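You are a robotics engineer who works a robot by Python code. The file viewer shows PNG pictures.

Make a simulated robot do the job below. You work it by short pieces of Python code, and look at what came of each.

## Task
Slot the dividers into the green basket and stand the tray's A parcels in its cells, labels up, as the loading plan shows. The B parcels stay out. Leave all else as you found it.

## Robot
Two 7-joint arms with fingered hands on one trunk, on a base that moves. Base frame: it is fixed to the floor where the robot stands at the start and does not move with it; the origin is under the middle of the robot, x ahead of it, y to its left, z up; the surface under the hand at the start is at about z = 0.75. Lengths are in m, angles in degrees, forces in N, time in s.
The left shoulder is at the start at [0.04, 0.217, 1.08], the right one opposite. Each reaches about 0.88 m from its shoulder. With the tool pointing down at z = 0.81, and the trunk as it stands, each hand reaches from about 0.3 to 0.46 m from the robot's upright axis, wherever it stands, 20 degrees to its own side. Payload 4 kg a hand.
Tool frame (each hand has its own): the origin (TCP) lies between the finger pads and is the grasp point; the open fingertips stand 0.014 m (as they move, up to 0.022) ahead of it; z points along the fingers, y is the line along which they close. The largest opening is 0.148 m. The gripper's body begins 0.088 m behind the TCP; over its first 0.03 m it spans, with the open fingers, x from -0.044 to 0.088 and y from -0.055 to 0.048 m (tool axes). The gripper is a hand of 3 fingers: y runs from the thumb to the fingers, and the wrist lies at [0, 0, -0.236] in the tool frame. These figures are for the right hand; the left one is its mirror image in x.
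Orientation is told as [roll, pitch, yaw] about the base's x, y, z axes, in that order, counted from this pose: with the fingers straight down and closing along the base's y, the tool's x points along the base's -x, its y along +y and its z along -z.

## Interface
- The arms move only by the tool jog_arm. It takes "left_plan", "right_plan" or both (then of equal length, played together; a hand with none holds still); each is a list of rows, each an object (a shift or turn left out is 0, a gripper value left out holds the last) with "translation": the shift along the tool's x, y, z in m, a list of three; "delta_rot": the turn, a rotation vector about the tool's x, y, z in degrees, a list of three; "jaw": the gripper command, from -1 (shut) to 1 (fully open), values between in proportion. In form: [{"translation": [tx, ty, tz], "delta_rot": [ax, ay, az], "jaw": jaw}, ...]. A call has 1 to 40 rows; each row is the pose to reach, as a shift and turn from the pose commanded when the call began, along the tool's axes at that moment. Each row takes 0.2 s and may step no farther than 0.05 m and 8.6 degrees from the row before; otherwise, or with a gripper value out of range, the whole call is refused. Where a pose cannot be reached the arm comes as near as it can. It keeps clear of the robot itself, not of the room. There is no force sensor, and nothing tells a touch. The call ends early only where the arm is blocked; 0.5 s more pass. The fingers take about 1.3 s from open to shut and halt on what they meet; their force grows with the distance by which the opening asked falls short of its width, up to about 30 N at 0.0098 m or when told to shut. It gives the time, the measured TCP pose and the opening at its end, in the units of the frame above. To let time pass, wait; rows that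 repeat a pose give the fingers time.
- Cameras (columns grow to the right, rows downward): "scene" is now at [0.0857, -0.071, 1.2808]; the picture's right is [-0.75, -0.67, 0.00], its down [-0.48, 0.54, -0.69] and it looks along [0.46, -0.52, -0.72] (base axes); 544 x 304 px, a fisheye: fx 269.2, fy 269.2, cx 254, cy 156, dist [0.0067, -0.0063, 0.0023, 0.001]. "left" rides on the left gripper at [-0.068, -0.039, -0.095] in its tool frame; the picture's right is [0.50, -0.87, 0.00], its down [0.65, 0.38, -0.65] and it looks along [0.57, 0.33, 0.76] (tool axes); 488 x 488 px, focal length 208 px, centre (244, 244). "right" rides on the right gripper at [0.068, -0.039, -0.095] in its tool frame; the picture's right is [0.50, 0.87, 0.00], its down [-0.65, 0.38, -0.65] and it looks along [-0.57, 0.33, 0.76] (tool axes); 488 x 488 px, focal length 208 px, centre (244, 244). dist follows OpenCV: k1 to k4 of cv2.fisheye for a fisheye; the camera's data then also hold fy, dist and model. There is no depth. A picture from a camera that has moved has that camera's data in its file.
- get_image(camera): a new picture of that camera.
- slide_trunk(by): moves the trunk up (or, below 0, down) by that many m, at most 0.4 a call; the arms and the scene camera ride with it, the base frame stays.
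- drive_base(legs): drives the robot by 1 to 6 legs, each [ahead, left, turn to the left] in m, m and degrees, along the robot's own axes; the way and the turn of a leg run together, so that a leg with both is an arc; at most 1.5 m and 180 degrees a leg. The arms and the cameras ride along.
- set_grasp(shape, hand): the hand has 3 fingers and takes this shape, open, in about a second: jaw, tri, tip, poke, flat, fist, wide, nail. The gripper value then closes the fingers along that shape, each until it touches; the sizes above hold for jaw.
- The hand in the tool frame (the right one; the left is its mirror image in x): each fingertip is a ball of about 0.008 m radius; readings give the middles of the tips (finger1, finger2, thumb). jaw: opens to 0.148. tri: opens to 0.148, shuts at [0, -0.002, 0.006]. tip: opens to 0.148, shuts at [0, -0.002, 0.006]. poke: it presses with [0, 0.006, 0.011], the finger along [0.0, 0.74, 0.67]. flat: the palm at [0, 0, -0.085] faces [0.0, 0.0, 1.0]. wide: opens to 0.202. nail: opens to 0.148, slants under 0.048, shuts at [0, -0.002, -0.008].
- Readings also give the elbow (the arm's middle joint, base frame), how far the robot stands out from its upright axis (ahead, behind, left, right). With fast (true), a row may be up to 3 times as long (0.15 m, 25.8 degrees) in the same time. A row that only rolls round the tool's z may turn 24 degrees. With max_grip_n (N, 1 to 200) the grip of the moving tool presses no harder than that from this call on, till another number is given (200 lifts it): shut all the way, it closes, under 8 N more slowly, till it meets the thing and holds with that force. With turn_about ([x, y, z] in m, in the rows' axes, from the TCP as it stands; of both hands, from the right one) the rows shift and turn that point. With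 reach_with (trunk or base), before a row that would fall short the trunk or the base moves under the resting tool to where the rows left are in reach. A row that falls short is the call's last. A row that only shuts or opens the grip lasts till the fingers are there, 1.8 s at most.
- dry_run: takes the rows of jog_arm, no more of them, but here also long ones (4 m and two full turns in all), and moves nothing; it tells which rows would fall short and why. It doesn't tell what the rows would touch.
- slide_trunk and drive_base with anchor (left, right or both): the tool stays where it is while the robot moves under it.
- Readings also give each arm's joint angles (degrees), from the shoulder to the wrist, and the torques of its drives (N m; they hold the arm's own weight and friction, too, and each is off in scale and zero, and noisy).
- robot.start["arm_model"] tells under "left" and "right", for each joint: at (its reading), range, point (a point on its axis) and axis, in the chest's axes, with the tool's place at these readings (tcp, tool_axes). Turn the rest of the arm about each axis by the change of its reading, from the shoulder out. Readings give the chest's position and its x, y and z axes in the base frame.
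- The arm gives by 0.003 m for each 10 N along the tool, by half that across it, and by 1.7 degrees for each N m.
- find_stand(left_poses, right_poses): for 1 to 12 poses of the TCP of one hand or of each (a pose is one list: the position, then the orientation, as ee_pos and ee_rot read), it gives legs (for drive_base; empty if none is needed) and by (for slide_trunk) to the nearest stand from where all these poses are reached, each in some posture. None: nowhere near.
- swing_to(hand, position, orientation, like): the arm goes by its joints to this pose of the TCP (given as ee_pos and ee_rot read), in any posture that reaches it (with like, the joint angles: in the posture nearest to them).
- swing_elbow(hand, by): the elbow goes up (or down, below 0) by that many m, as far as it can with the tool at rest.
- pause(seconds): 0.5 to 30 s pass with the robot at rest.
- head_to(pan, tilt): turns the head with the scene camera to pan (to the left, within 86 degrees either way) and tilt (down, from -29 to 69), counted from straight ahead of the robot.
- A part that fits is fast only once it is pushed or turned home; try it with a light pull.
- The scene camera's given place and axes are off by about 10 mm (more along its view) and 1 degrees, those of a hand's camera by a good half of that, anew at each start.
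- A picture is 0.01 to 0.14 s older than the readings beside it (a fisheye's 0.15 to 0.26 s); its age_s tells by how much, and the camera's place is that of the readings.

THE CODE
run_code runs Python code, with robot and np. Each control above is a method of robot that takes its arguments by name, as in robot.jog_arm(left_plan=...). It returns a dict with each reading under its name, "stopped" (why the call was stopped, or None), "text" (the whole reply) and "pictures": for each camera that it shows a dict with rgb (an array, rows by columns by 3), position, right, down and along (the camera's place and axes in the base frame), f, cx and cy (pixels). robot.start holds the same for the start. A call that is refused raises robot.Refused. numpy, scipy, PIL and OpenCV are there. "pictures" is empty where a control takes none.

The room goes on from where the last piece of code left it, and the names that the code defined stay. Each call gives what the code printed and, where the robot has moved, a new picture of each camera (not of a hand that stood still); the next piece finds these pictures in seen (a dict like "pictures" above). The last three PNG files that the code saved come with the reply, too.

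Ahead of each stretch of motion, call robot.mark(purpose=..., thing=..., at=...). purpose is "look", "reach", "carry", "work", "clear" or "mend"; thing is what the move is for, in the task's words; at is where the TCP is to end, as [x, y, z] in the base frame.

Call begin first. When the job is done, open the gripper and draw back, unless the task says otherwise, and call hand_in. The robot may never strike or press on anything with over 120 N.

Request:
begin()

```text
The code runs in /workdir/runs/start0.
clock: 0.0
left_ee_pos: [0.4912, -0.0919, 0.9779]
left_ee_rot: [0.2, 0.1, 0.0]
left_gripper_width: 0.1479
left_shape: jaw
left_fingertips: [[-0.0708, 0.0418, 0.0061], [0.0709, 0.041, 0.0052], [0.0002, -0.0827, 0.0058]]
left_joint angles: [110.3, -2.7, -95.7, 71.9, -104.1, 109.6, -51.7]
left_joint torques: [18.3, 1.56, 6.77, -2.71, -0.03, 0.0, -0.03]
left_elbow: [0.3835, 0.1684, 1.2042]
right_ee_pos: [0.3072, -0.388, 0.9386]
right_ee_rot: [0.1, 0.1, 0.0]
right_gripper_width: 0.1476
right_shape: jaw
right_fingertips: [[0.0716, 0.0416, 0.0062], [-0.0706, 0.0408, 0.007], [0.0, -0.0823, 0.0062]]
right_joint angles: [68.2, 80.2, -43.4, 132.0, -132.5, 144.0, 85.9]
right_joint torques: [7.46, 5.39, 5.38, -0.78, -0.04, 0.05, -0.11]
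right_elbow: [0.1236, -0.5736, 1.0689]
trunk travel left (down, up): [-0.25, 0.256]
robot x, y, heading: [0.0001, -0.0032, 0.4]
stands out: [0.586, 0.276, 0.276, 0.648]
chest position: [0.0036, -0.0016, 1.0791]
chest axes: [[1.0, 0.0, -0.0038], [0.0, 1.0, 0.0023], [0.0038, -0.0023, 1.0]]
head pan, tilt: [-48.2, 45.8]
at 0 s; pictures: scene, right, left
```

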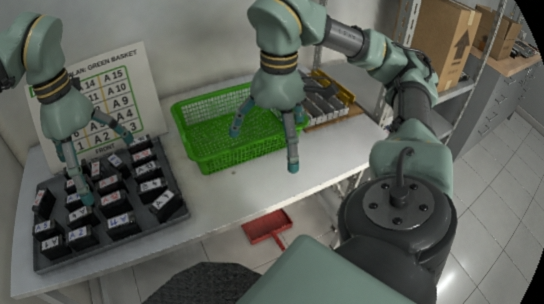

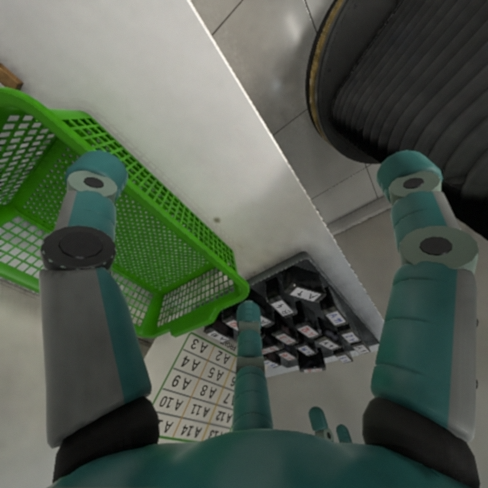

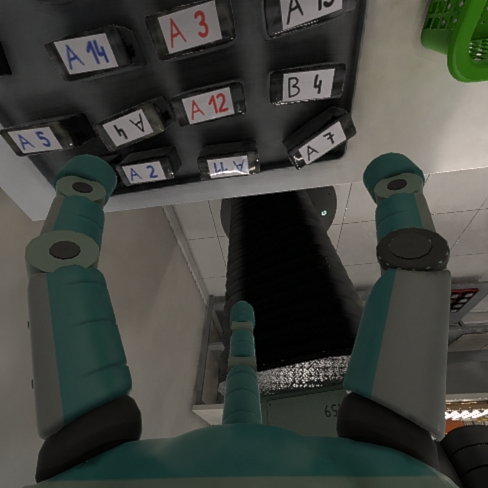

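```python
import numpy as np, cv2, json
from PIL import Image
print(robot.start.keys())
for k,p in robot.start['pictures'].items():
    print(k, {kk:(vv if kk!='rgb' else vv.shape) for kk,vv in p.items()})
print(json.dumps(robot.start['arm_model'],default=lambda o: np.array(o).tolist()))
def save(p,name,scale=3,crop=None):
    im=p['rgb'] if isinstance(p,dict) else p
    if crop: im=im[crop[1]:crop[3],crop[0]:crop[2]]
    im=cv2.resize(im,None,fx=scale,fy=scale,interpolation=cv2.INTER_CUBIC)
    Image.fromarray(im).save(name)
save(robot.start['pictures']['scene'],'s.png',3)
```

```text
dict_keys(['stopped', 'text', 'clock', 'left_ee_pos', 'left_ee_rot', 'left_gripper_width', 'left_shape', 'left_fingertips', 'left_joint angles', 'left_joint torques', 'left_elbow', 'right_ee_pos', 'right_ee_rot', 'right_gripper_width', 'right_shape', 'right_fingertips', 'right_joint angles', 'right_joint torques', 'right_elbow', 'trunk travel left (down, up)', 'robot x, y, heading', 'stands out', 'chest position', 'chest axes', 'head pan, tilt', 'pictures', 'arm_model'])
scene {'position': array([ 0.0857, -0.071 ,  1.2808]), 'right': array([-0.7456, -0.6664,  0.0013]), 'down': array([-0.4805,  0.5362, -0.694 ]), 'along': array([ 0.4617, -0.518 , -0.72  ]), 'f': 269.2, 'cx': 254.0, 'cy': 156.0, 'fy': 269.2, 'dist': array([ 0.0067, -0.0063,  0.0023,  0.001 ]), 'model': 'fisheye', 'age_s': 0.192, 'rgb': (304, 544, 3)}
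right {'position': array([ 0.2392, -0.4271,  1.032 ]), 'right': array([-0.5015,  0.8652,  0.0023]), 'down': array([0.6563, 0.3787, 0.6525]), 'along': array([ 0.5637,  0.3288, -0.7577]), 'f': 207.5, 'cx': 244.0, 'cy': 244.0, 'age_s': 0.031, 'rgb': (488, 488, 3)}
left {'position': array([ 0.5584, -0.1315,  1.0713]), 'right': array([-5.006e-01, -8.657e-01, -7.000e-04]), 'down': array([-0.6549,  0.3781,  0.6543]), 'along': array([-0.5661,  0.328 , -0.7562]), 'f': 207.5, 'cx': 244.0, 'cy': 244.0, 'age_s': 0.028, 'rgb': (488, 488, 3)}
{"left": {"at": [110.33, -2.71, -95.74, 71.9, -104.12, 109.56, -51.71], "range": [[-66.0, 170.0], [-23.0, 147.0], [-147.0, 147.0], [2.0, 144.0], [-164.0, 164.0], [-164.0, 164.0], [-172.0, 172.0]], "point": [[0.0359, 0.1489, 0.0006], [0.0359, 0.2191, 0.0005], [0.1383, 0.214, 0.0389], [0.3772, 0.1723, 0.1253], [0.4291, 0.0949, 0.1369], [0.4824, -0.0863, 0.1381], [0.4828, -0.0865, 0.0831]], "axis": [[0.0, -1.0, 0.0023], [-0.351, 0.0022, 0.9364], [-0.9353, 0.0464, -0.3507], [0.3537, 0.0977, -0.9303], [-0.2821, 0.9594, -0.0065], [0.5332, 0.6815, 0.5013], [-0.0069, 0.0038, 1.0]], "slides": [false, false, false, false, false, false, false], "tcp": [0.484, -0.0872, -0.0975], "tool_axes": [[-1.0, 0.0, -0.0069], [0.0, 1.0, -0.0038], [0.0069, -0.0038, -1.0]]}, "right": {"at": [68.21, 80.18, -43.38, 131.95, -132.55, 144.04, 85.9], "range": [[-66.0, 170.0], [-23.0, 147.0], [-147.0, 147.0], [2.0, 144.0], [-164.0, 164.0], [-164.0, 164.0], [-172.0, 172.0]], "point": [[0.0359, -0.1439, 0.0013], [0.0359, -0.214, 0.0015], [0.0532, -0.322, -0.0051], [0.1207, -0.5704, -0.0077], [0.1921, -0.5237, 0.0313], [0.2981, -0.3827, 0.0989], [0.2984, -0.3829, 0.0439]], "axis": [[0.0, -1.0, 0.0023], [-0.3676, -0.0022, -0.93], [0.1585, -0.9855, -0.0604], [-0.4136, -0.1218, 0.9023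], [0.5608, 0.7466, 0.3579], [0.0651, 0.862, -0.5027], [0.0065, -0.0035, -1.0]], "slides": [false, false, false, false, false, false, false], "tcp": [0.2996, -0.3835, -0.1368], "tool_axes": [[-1.0, -0.0001, -0.0065], [-0.0001, 1.0, -0.0035], [0.0065, -0.0035, -1.0]]}}
at 0 s; pictures: s.png
```

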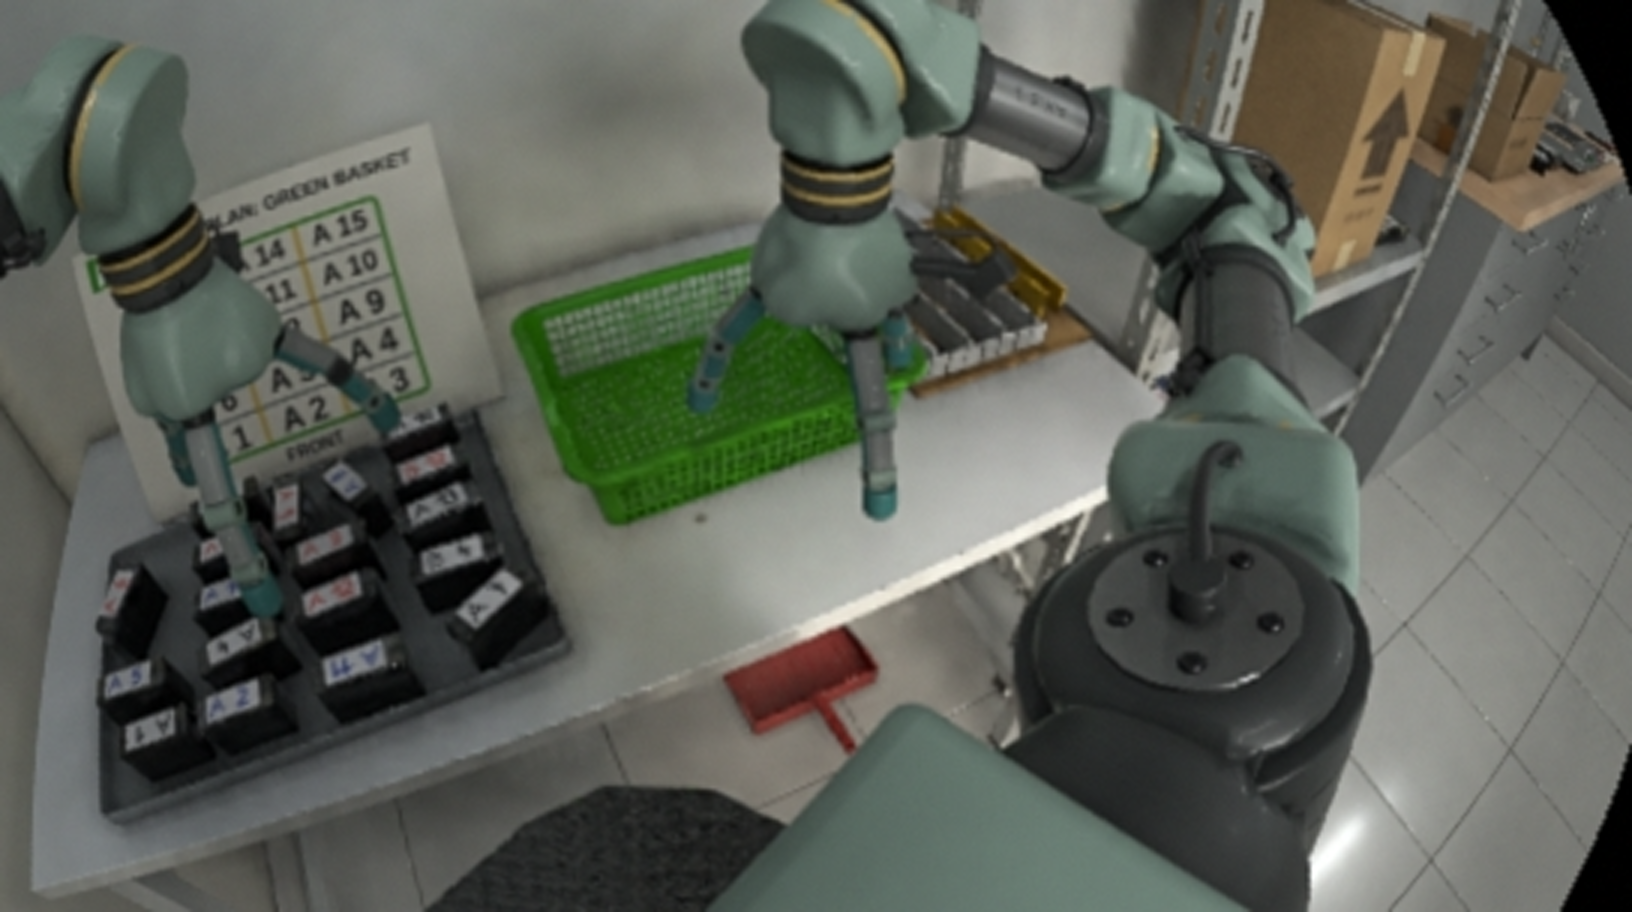

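```python
save(robot.start['pictures']['right'],'r.png',2.5)
save(robot.start['pictures']['left'],'l.png',2.5)
```

```text
at 0 s; pictures: r.png, l.png
```

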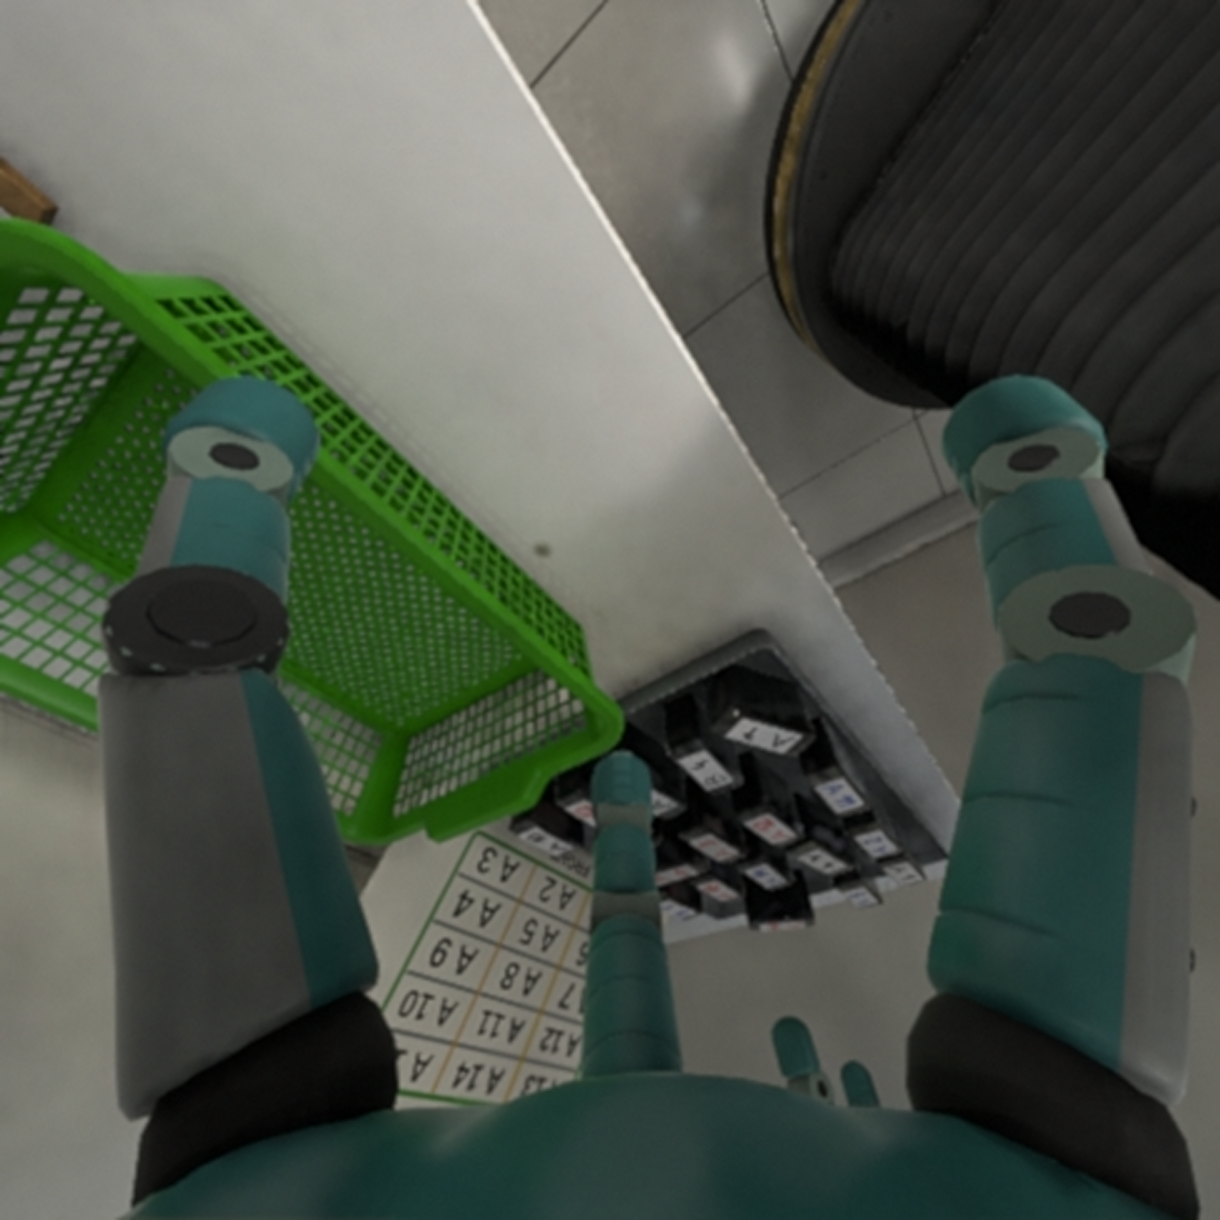

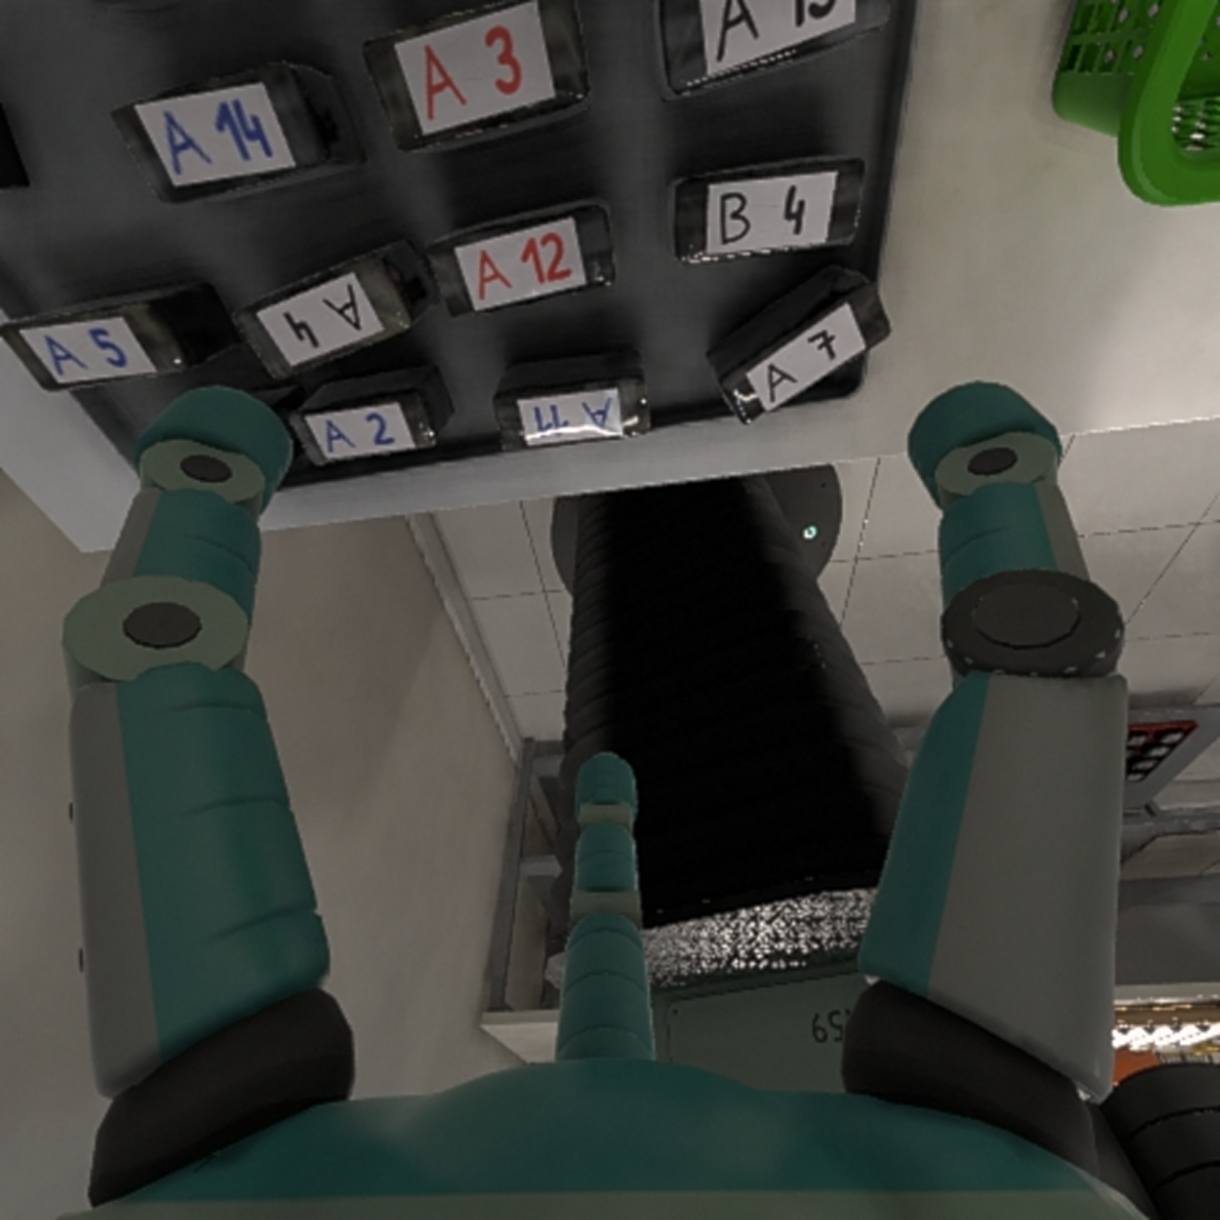

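```python
from scipy.spatial.transform import Rotation as Rot
def ray(p,u,v):
    if p.get('model')=='fisheye':
        x=(u-p['cx'])/p['f']; y=(v-p['cy'])/p['fy']
        td=np.hypot(x,y); k=p['dist']; t=td
        for _ in range(10):
            f=t*(1+k[0]*t**2+k[1]*t**4+k[2]*t**6+k[3]*t**8)-td
            t-=f/(1+3*k[0]*t**2+5*k[1]*t**4+7*k[2]*t**6+9*k[3]*t**8)
        s=np.sin(t)/td if td>1e-9 else 1
        d=np.array([x*s,y*s,np.cos(t)])
    else:
        d=np.array([(u-p['cx'])/p['f'],(v-p['cy'])/p['f'],1.])
    w=d[0]*np.array(p['right'])+d[1]*np.array(p['down'])+d[2]*np.array(p['along'])
    return w/np.linalg.norm(w)
def bp(p,u,v,z):
    r=ray(p,u,v); o=np.array(p['position']); return o+r*(z-o[2])/r[2]
def proj(p,P):
    P=np.asarray(P,float); d=P-np.array(p['position'])
    x=d@np.array(p['right']); y=d@np.array(p['down']); z=d@np.array(p['along'])
    if p.get('model')=='fisheye':
        r=np.hypot(x,y)+1e-12; t=np.arctan2(r,z); k=p['dist']
        td=t*(1+k[0]*t**2+k[1]*t**4+k[2]*t**6+k[3]*t**8)
        return np.stack([p['cx']+p['f']*td*x/r,p['cy']+p['fy']*td*y/r],-1)
    z=np.where(z<1e-3,1e-3,z)
    return np.stack([p['cx']+p['f']*x/z,p['cy']+p['f']*y/z],-1)
def tri(obs):
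    A=np.zeros((3,3));b=np.zeros(3)
    for p,u,v in obs:
        r=ray(p,u,v);M=np.eye(3)-np.outer(r,r);A+=M;b+=M@np.array(p['position'])
    X=np.linalg.solve(A,b)
    return X,[np.round(proj(p,X)-[u,v],1) for p,u,v in obs]
def top(p,z,xr,yr,res=0.001,name=None,grid=0.05):
    # picture up = +x, picture left = +y
    xs=np.arange(xr[1],xr[0],-res); ys=np.arange(yr[1],yr[0],-res)
    X,Y=np.meshgrid(xs,ys,indexing='ij')
    uv=proj(p,np.stack([X,Y,np.full_like(X,z)],-1)).astype(np.float32)
    im=cv2.remap(p['rgb'],uv[...,0],uv[...,1],cv2.INTER_CUBIC)
    if grid:
        im=im.copy()
        for x in np.arange(np.ceil(xr[0]/grid)*grid,xr[1],grid):
            i=int((xr[1]-x)/res); cv2.putText(im,'%.2f'%x,(2,i),0,0.45,(255,255,0),1)
            for y in np.arange(np.ceil(yr[0]/grid)*grid,yr[1],grid):
                j=int((yr[1]-y)/res); cv2.drawMarker(im,(j,i),(255,0,255),0,7,1)
        for y in np.arange(np.ceil(yr[0]/grid)*grid,yr[1],grid):
            j=int((yr[1]-y)/res); cv2.putText(im,'%.2f'%y,(j-15,12),0,0.4,(255,255,0),1)
    if name: Image.fromarray(im).save(name)
    return im
S0=robot.start['pictures']
top(S0['scene'],0.75,(-0.2,0.9),(-1.1,0.3),0.001,'t.png',0.1);
```

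```text
at 0 s; pictures: t.png
```

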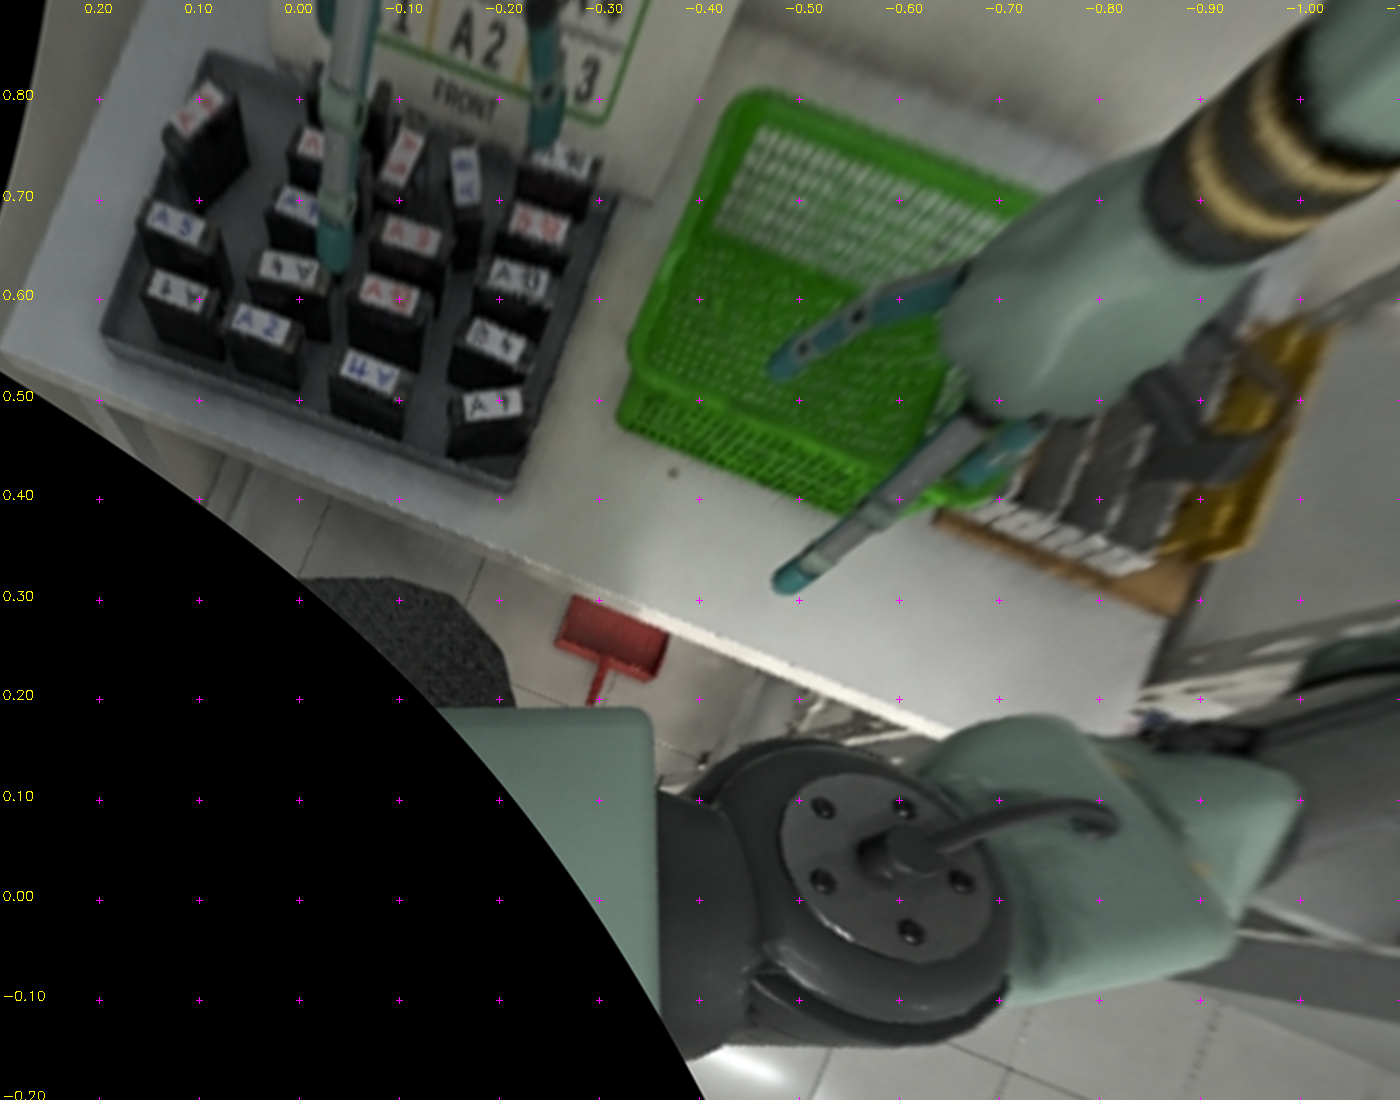

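```python
ims=[robot.get_image(camera='scene') for _ in range(6)]
print(ims[0].keys())
av=np.mean([i['pictures']['scene']['rgb'].astype(float) for i in ims],0).astype(np.uint8)
save(av,'a.png',10,(270,50,390,150))
save(av,'b.png',7,(10,30,190,190))
print(ims[-1]['text'])
```

```text
dict_keys(['stopped', 'text', 'taken', 'pictures'])
taken
at 0 s; pictures: a.png, b.png
```

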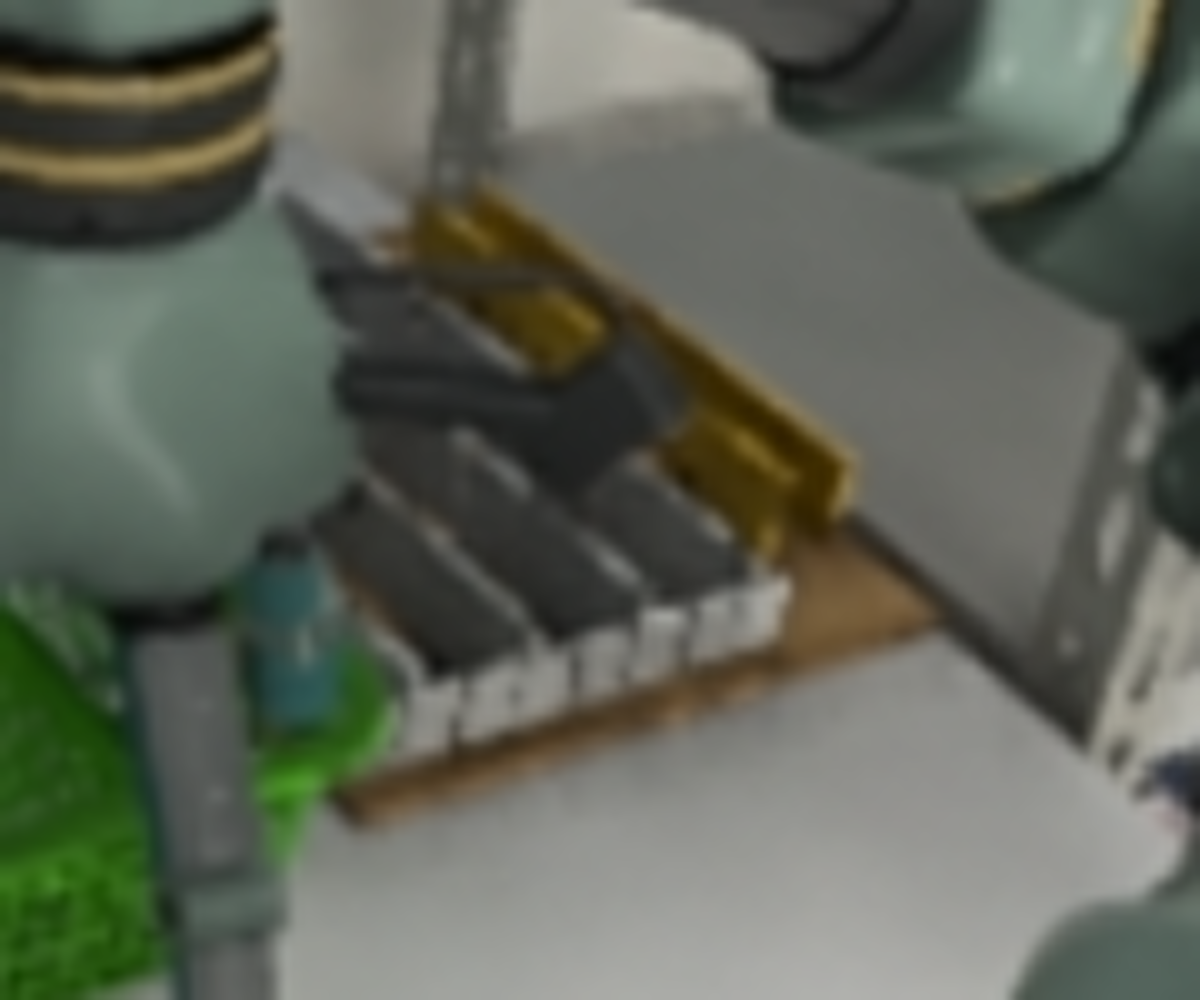

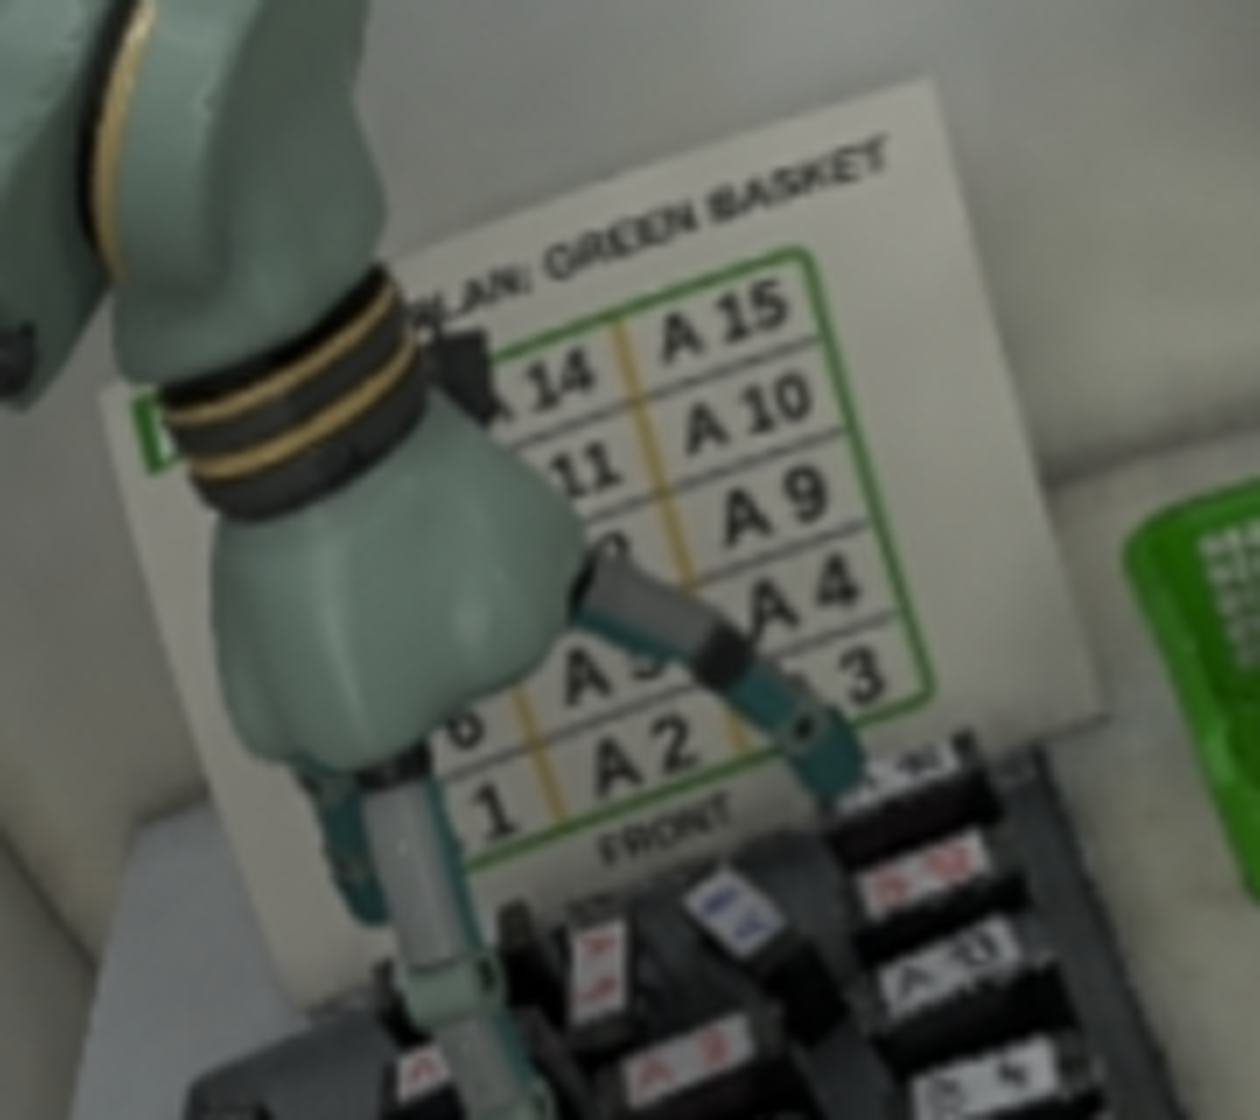

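```python
sc,L,Rr=S0['scene'],S0['left'],S0['right']
def T(*o): 
    X,e=tri(o); print(np.round(X,4),e); return X
# label centres
T((sc,333/3,595/3),(L,522/2.5,264/2.5),(Rr,770/2.5,829/2.5))
T((sc,488/3,602/3),(L,806/2.5,356/2.5),(Rr,763/2.5,735/2.5))
T((sc,452/3,556/3),(L,771/2.5,210/2.5),(Rr,706/2.5,770/2.5))
T((sc,355/3,662/3),(L,570/2.5,413/2.5),(Rr,839/2.5,795/2.5))
T((sc,232/3,700/3),(L,360/2.5,431/2.5),(Rr,876/2.5,843/2.5))
T((sc,326/3,546/3),(L,475/2.5,68/2.5),(Rr,713/2.5,846/2.5))
print('spot'); T((sc,701/3,518/3),(Rr,543/2.5,550/2.5))
top(L,0.82,(0.35,0.7),(-0.35,0.2),0.0005,'t.png',0.05);
top(Rr,0.83,(0.25,0.85),(-0.75,-0.2),0.0006,'t2.png',0.05);
```

```text
[ 0.5476 -0.0854  0.8117] [array([-1.8, -0.9]), array([ 2.4, -0.2]), array([ 0.4, -1.5])]
[ 0.4511 -0.1765  0.8073] [array([-0.8, -0.8]), array([0.1, 0.7]), array([ 0.1, -1.3])]
[ 0.5115 -0.1814  0.804 ] [array([-1. , -0.7]), array([0.9, 0.6]), array([ 0.1, -1.3])]
[ 0.4834 -0.0677  0.8069] [array([-2. , -0.5]), array([2.2, 0.2]), array([-0.1, -1.3])]
[0.5301 0.0309 0.8053] [array([-2.2, -0.8]), array([ 3.2, -0.6]), array([ 0.2, -0.9])]
[ 0.6022 -0.105   0.8087] [array([-1.8, -1.2]), array([3.2, 0.3]), array([ 0.4, -1.6])]
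spot
[ 0.4219 -0.3697  0.7559] [array([-0.1, -0.1]), array([ 0.1, -0.1])]
at 0 s; pictures: t.png, t2.png
```

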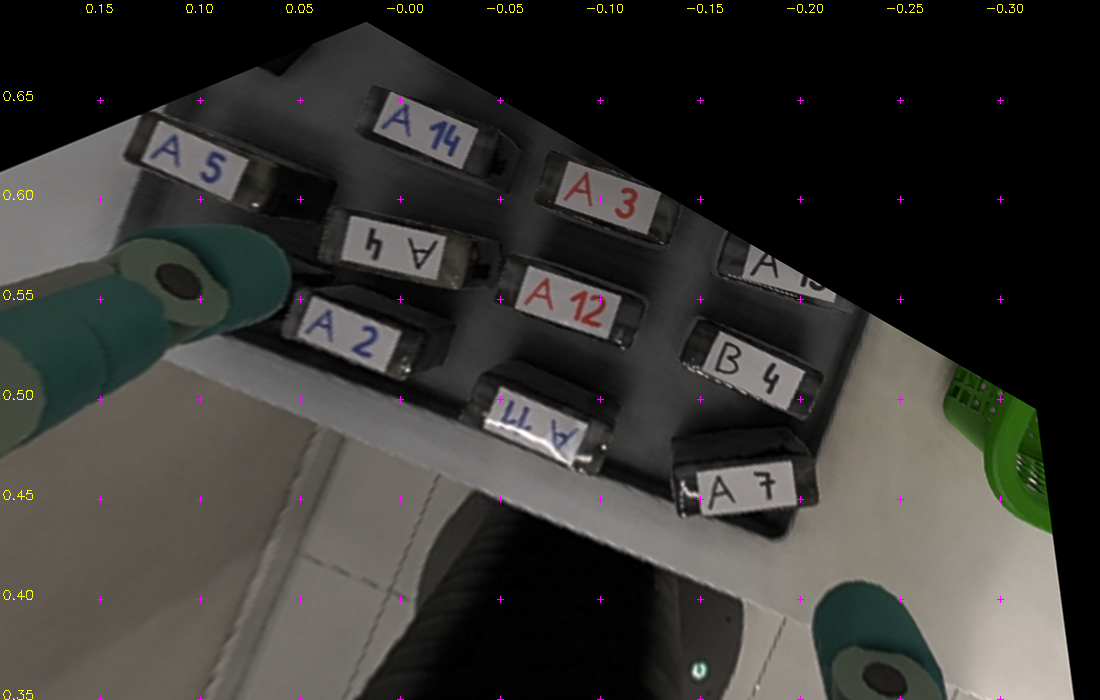

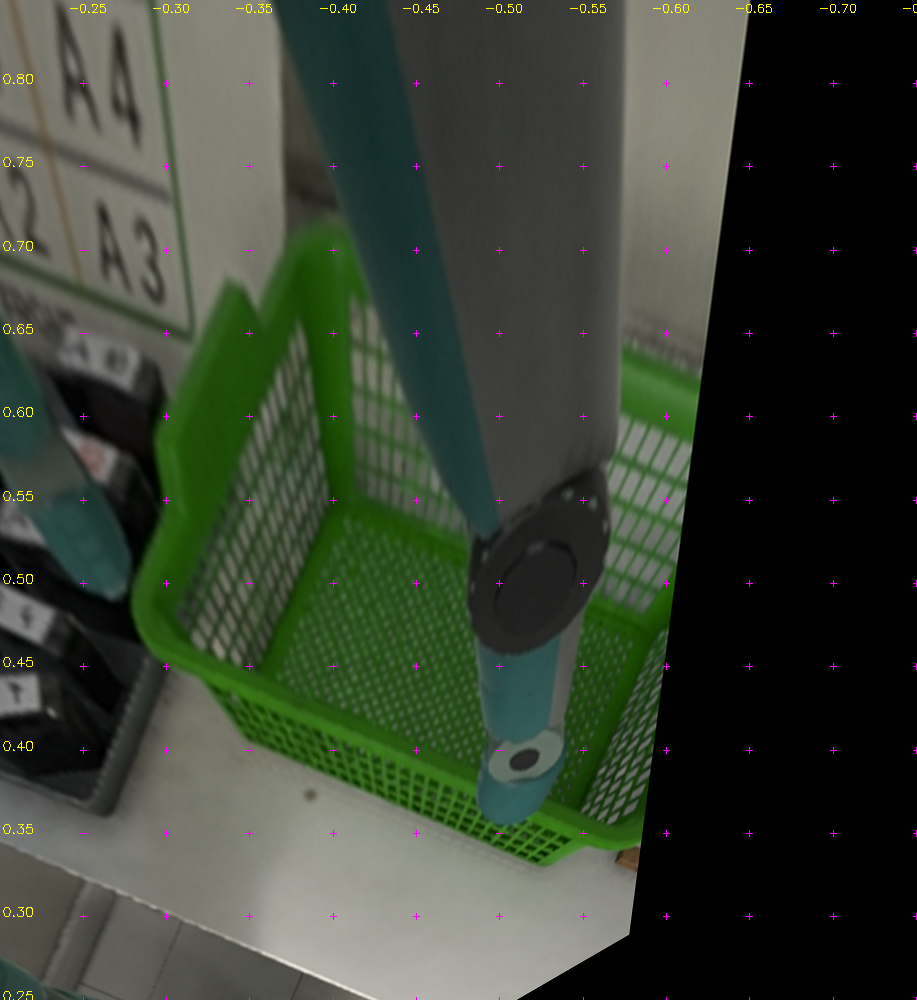

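```python
from scipy.optimize import least_squares
AM=robot.start['arm_model']
R0=np.diag([-1.,1,-1])
def Rof(rpy): return Rot.from_euler('xyz',rpy,degrees=True).as_matrix()@R0
def rpyof(R): return Rot.from_matrix(R@R0).as_euler('xyz',degrees=True)
def _rv(a,t):
    K=np.array([[0,-a[2],a[1]],[a[2],0,-a[0]],[-a[1],a[0],0]])
    return np.eye(3)+np.sin(t)*K+(1-np.cos(t))*K@K
AMn={h:dict(at=np.array(AM[h]['at']),pt=np.array(AM[h]['point']),ax=np.array([np.array(a)/np.linalg.norm(a) for a in AM[h]['axis']]),tcp=np.array(AM[h]['tcp']),R=np.array(AM[h]['tool_axes']).T,rng=np.array(AM[h]['range'])) for h in('left','right')}
def fk(h,q,full=False):
    m=AMn[h];R=np.eye(3);t=np.zeros(3);pts=[];axs=[]
    for i in range(7):
        pts.append(R@m['pt'][i]+t);axs.append(R@m['ax'][i])
        Ri=_rv(m['ax'][i],np.radians(q[i]-m['at'][i]));ti=m['pt'][i]-Ri@m['pt'][i]
        t=R@ti+t;R=R@Ri
    if full: return R@m['tcp']+t,R@m['R'],np.array(pts),np.array(axs)
    return R@m['tcp']+t,R@m['R']
def ik(h,p,R,q0,it=80,center=0.0):
    m=AMn[h];q=np.array(q0,float)
    for k in range(it):
        pp,RR,pts,axs=fk(h,q,True)
        e=np.r_[p-pp,0.3*Rot.from_matrix(R@RR.T).as_rotvec()]
        if np.linalg.norm(e)<2e-4: break
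        J=np.vstack([np.cross(axs,pp-pts).T,0.3*axs.T])
        free=np.ones(7)
        for _ in range(2):
            Jf=J*free
            dq=Jf.T@np.linalg.solve(Jf@Jf.T+1e-4*np.eye(6),e)
            qn=q+np.degrees(dq)
            bad=((qn<m['rng'][:,0]+2)&(dq<0)&(q<=m['rng'][:,0]+2.01))|((qn>m['rng'][:,1]-2)&(dq>0)&(q>=m['rng'][:,1]-2.01))
            if not bad.any(): break
            free[bad]=0
        dq=np.degrees(dq); s=np.abs(dq).max()
        if s>12: dq*=12/s
        q=np.clip(q+dq,m['rng'][:,0]+2,m['rng'][:,1]-2)
    return q,np.linalg.norm(e)
st=robot.start
C=np.array(st['chest position']);CA=np.array(st['chest axes']).T
for h in('left','right'):
    p,R=fk(h,st[h+'_joint angles']); print(C+CA@p,rpyof(CA@R))
# table edge from two cameras
for cam,pts in((L,[(80/2.5,552/2.5),(560/2.5,494/2.5),(1219/2.5,419/2.5)]),(Rr,[(470/2.5,0),(690/2.5,350/2.5),(950/2.5,800/2.5)]),(sc,[(35/3,890/3),(600/3,705/3),(1100/3,490/3)])):
    P=np.array([bp(cam,u,v,0.75) for u,v in pts]);d=P[-1]-P[0];print(np.round(P,3),np.degrees(np.arctan2(d[1],d[0])))
for h,sg in(('left',1),('right',-1)):
  for z in(-0.27,-0.35,-0.45):
    for yaw in(0,90,-90,180):
        s=''
        for x in np.arange(0.25,0.72,0.05):
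            q,e=ik(h,np.array([x,sg*0.15,z]),Rof([0,0,yaw]),st[h+'_joint angles'])
            s+=' %.2f:%s(%d)'%(x,'ok' if e<1e-3 else '--',q[6])
        print(h,z,yaw,s)
```

```text
[ 0.48695894 -0.08861758  0.97952931] [-0.11111687 -0.09929383  0.02560151]
[ 0.30241168 -0.38469061  0.94012637] [-0.07421562 -0.12839871  0.07156483]
[[ 0.566  0.322  0.75 ]
 [ 0.426 -0.015  0.75 ]
 [ 0.265 -0.398  0.75 ]] -112.68617697802979
[[ 0.226 -0.492  0.75 ]
 [ 0.28  -0.356  0.75 ]
 [ 0.498  0.137  0.75 ]] 66.55889053905909
[[ 0.549  0.298  0.75 ]
 [ 0.354 -0.193  0.75 ]
 [ 0.169 -0.644  0.75 ]] -111.9451516866139
left -0.27 0  0.25:--(0) 0.30:--(-14) 0.35:ok(-24) 0.40:ok(-33) 0.45:ok(-42) 0.50:ok(-51) 0.55:ok(-61) 0.60:ok(-72) 0.65:ok(-88) 0.70:--(-105)
left -0.27 90  0.25:--(83) 0.30:--(68) 0.35:ok(59) 0.40:ok(50) 0.45:ok(42) 0.50:ok(34) 0.55:ok(25) 0.60:ok(14) 0.65:ok(0) 0.70:--(-13)
left -0.27 -90  0.25:--(-86) 0.30:--(-99) 0.35:ok(-110) 0.40:ok(-120) 0.45:ok(-130) 0.50:ok(-139) 0.55:ok(-149) 0.60:ok(-161) 0.65:--(-170) 0.70:--(-170)
left -0.27 180  0.25:--(161) 0.30:--(148) 0.35:ok(139) 0.40:ok(132) 0.45:ok(125) 0.50:ok(117) 0.55:ok(109) 0.60:ok(100) 0.65:ok(88) 0.70:--(66)
left -0.35 0  0.25:--(4) 0.30:ok(-11) 0.35:ok(-21) 0.40:ok(-30) 0.45:ok(-39) 0.50:ok(-48) 0.55:ok(-59) 0.60:ok(-71) 0.65:ok(-88) 0.70:--(-101)
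left -0.35 90  0.25:--(83) 0.30:ok(68) 0.35:ok(60) 0.40:ok(52) 0.45:ok(44) 0.50:ok(36) 0.55:ok(27) 0.60:ok(16) 0.65:ok(0) 0.70:--(-19)
left -0.35 -90  0.25:--(-77) 0.30:ok(-94) 0.35:ok(-105) 0.40:ok(-115) 0.45:ok(-125) 0.50:ok(-136) 0.55:ok(-147) 0.60:ok(-159) 0.65:--(-170) 0.70:--(-170)
left -0.35 180  0.25:--(157) 0.30:ok(145) 0.35:ok(138) 0.40:ok(132) 0.45:ok(125) 0.50:ok(118) 0.55:ok(111) 0.60:ok(101) 0.65:ok(88) 0.70:--(70)
left -0.45 0  0.25:ok(-1) 0.30:ok(-10) 0.35:ok(-19) 0.40:ok(-28) 0.45:ok(-37) 0.50:ok(-47) 0.55:ok(-59) 0.60:ok(-73) 0.65:--(-104) 0.70:--(-96)
left -0.45 90  0.25:ok(78) 0.30:ok(67) 0.35:ok(60) 0.40:ok(52) 0.45:ok(44) 0.50:ok(36) 0.55:ok(26) 0.60:ok(13) 0.65:--(-5) 0.70:--(-15)
left -0.45 -90  0.25:ok(-78) 0.30:ok(-89) 0.35:ok(-100) 0.40:ok(-111) 0.45:ok(-122) 0.50:ok(-134) 0.55:ok(-147) 0.60:ok(-162) 0.65:--(-170) 0.70:--(-170)
left -0.45 180  0.25:ok(168) 0.30:ok(146) 0.35:ok(136) 0.40:ok(130) 0.45:ok(124) 0.50:ok(117) 0.55:ok(109) 0.60:ok(99) 0.65:--(74) 0.70:--(74)
right -0.27 0  0.25:--(129) 0.30:--(129) 0.35:ok(121) 0.40:ok(113) 0.45:ok(106) 0.50:ok(99) 0.55:ok(92) 0.60:ok(85) 0.65:ok(76) 0.70:--(67)
right -0.27 90  0.25:--(57) 0.30:--(52) 0.35:ok(44) 0.40:ok(36) 0.45:ok(29) 0.50:ok(22) 0.55:ok(14) 0.60:ok(5) 0.65:ok(-6) 0.70:--(-16)
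right -0.27 -90  0.25:--(170) 0.30:--(170) 0.35:--(170) 0.40:--(170) 0.45:--(170) 0.50:--(170) 0.55:--(170) 0.60:--(170) 0.65:ok(165) 0.70:--(153)
right -0.27 180  0.25:--(-24) 0.30:--(-28) 0.35:ok(-36) 0.40:ok(-44) 0.45:ok(-52) 0.50:ok(-60) 0.55:ok(-68) 0.60:ok(-78) 0.65:ok(-91) 0.70:--(-106)
right -0.35 0  0.25:--(141) 0.30:ok(135) 0.35:ok(125) 0.40:ok(116) 0.45:ok(108) 0.50:ok(102) 0.55:ok(95) 0.60:ok(87) 0.65:ok(78) 0.70:--(68)
right -0.35 90  0.25:--(52) 0.30:ok(51) 0.35:ok(45) 0.40:ok(38) 0.45:ok(31) 0.50:ok(24) 0.55:ok(16) 0.60:ok(7) 0.65:ok(-5) 0.70:--(-12)
right -0.35 -90  0.25:--(170) 0.30:--(170) 0.35:--(170) 0.40:--(170) 0.45:--(170) 0.50:--(170) 0.55:--(170) 0.60:--(170) 0.65:ok(167) 0.70:--(157)
right -0.35 180  0.25:--(-27) 0.30:ok(-27) 0.35:ok(-35) 0.40:ok(-42) 0.45:ok(-49) 0.50:ok(-57) 0.55:ok(-66) 0.60:ok(-76) 0.65:ok(-91) 0.70:--(-110)
right -0.45 0  0.25:ok(168) 0.30:ok(146) 0.35:ok(132) 0.40:ok(121) 0.45:ok(112) 0.50:ok(104) 0.55:ok(96) 0.60:ok(88) 0.65:--(72) 0.70:--(72)
right -0.45 90  0.25:ok(78) 0.30:ok(56) 0.35:ok(44) 0.40:ok(38) 0.45:ok(31) 0.50:ok(24) 0.55:ok(16) 0.60:ok(6) 0.65:--(-16) 0.70:--(-13)
right -0.45 -90  0.25:--(170) 0.30:--(170) 0.35:--(170) 0.40:--(170) 0.45:--(170) 0.50:--(170) 0.55:--(170) 0.60:--(170) 0.65:--(165) 0.70:--(163)
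right -0.45 180  0.25:ok(-11) 0.30:ok(-28) 0.35:ok(-34) 0.40:ok(-41) 0.45:ok(-48) 0.50:ok(-57) 0.55:ok(-66) 0.60:ok(-78) 0.65:--(-98) 0.70:--(-105)
at 0 s; pictures: none, as the robot has not moved
```

```python
TH=np.radians(-22.7)
eV=np.array([np.cos(TH),np.sin(TH),0]);eU=np.array([np.sin(TH),-np.cos(TH),0]);eZ=np.array([0,0,1.])
def W(u,v=None,z=None):
    if v is None: u,v,z=u
    return u*eU+v*eV+z*eZ
def UV(P): P=np.asarray(P,float); return np.stack([P@eU,P@eV,P[...,2]],-1)
def topu(p,z,ur,vr,res=0.001,name=None,grid=0.05,gain=1.0,gamma=1.0):
    us=np.arange(ur[0],ur[1],res); vs=np.arange(vr[1],vr[0],-res)
    V,U=np.meshgrid(vs,us,indexing='ij')
    P=U[...,None]*eU+V[...,None]*eV+z*eZ
    uv=proj(p,P).astype(np.float32)
    im=cv2.remap(p['rgb'],uv[...,0],uv[...,1],cv2.INTER_CUBIC)
    if gain!=1 or gamma!=1: im=np.clip(255*gain*(im/255.)**gamma,0,255).astype(np.uint8)
    if grid:
        im=im.copy()
        for v in np.arange(np.ceil(vr[0]/grid)*grid,vr[1],grid):
            i=int(round((vr[1]-v)/res)); cv2.putText(im,'%.2f'%v,(2,i),0,0.45,(255,255,0),1)
            for u in np.arange(np.ceil(ur[0]/grid)*grid,ur[1],grid):
                j=int(round((u-ur[0])/res)); cv2.drawMarker(im,(j,i),(255,0,255),0,7,1)
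        for u in np.arange(np.ceil(ur[0]/grid)*grid,ur[1],grid):
            j=int(round((u-ur[0])/res)); cv2.putText(im,'%.2f'%u,(j-15,12),0,0.4,(255,255,0),1)
    if name: Image.fromarray(im).save(name)
    return im
a=[topu(c,0.0,(-0.6,1.4),(-0.4,1.2),0.003,None,0.2) for c in(sc,Rr,L)]
Image.fromarray(np.vstack([np.hstack(a[:2]),np.hstack([a[2],a[2]*0])])).save('f.png')
topu(sc,0.75,(-0.5,1.0),(0.3,1.1),0.001,'t.png',0.1);
```

```text
at 0 s; pictures: f.png, t.png
```

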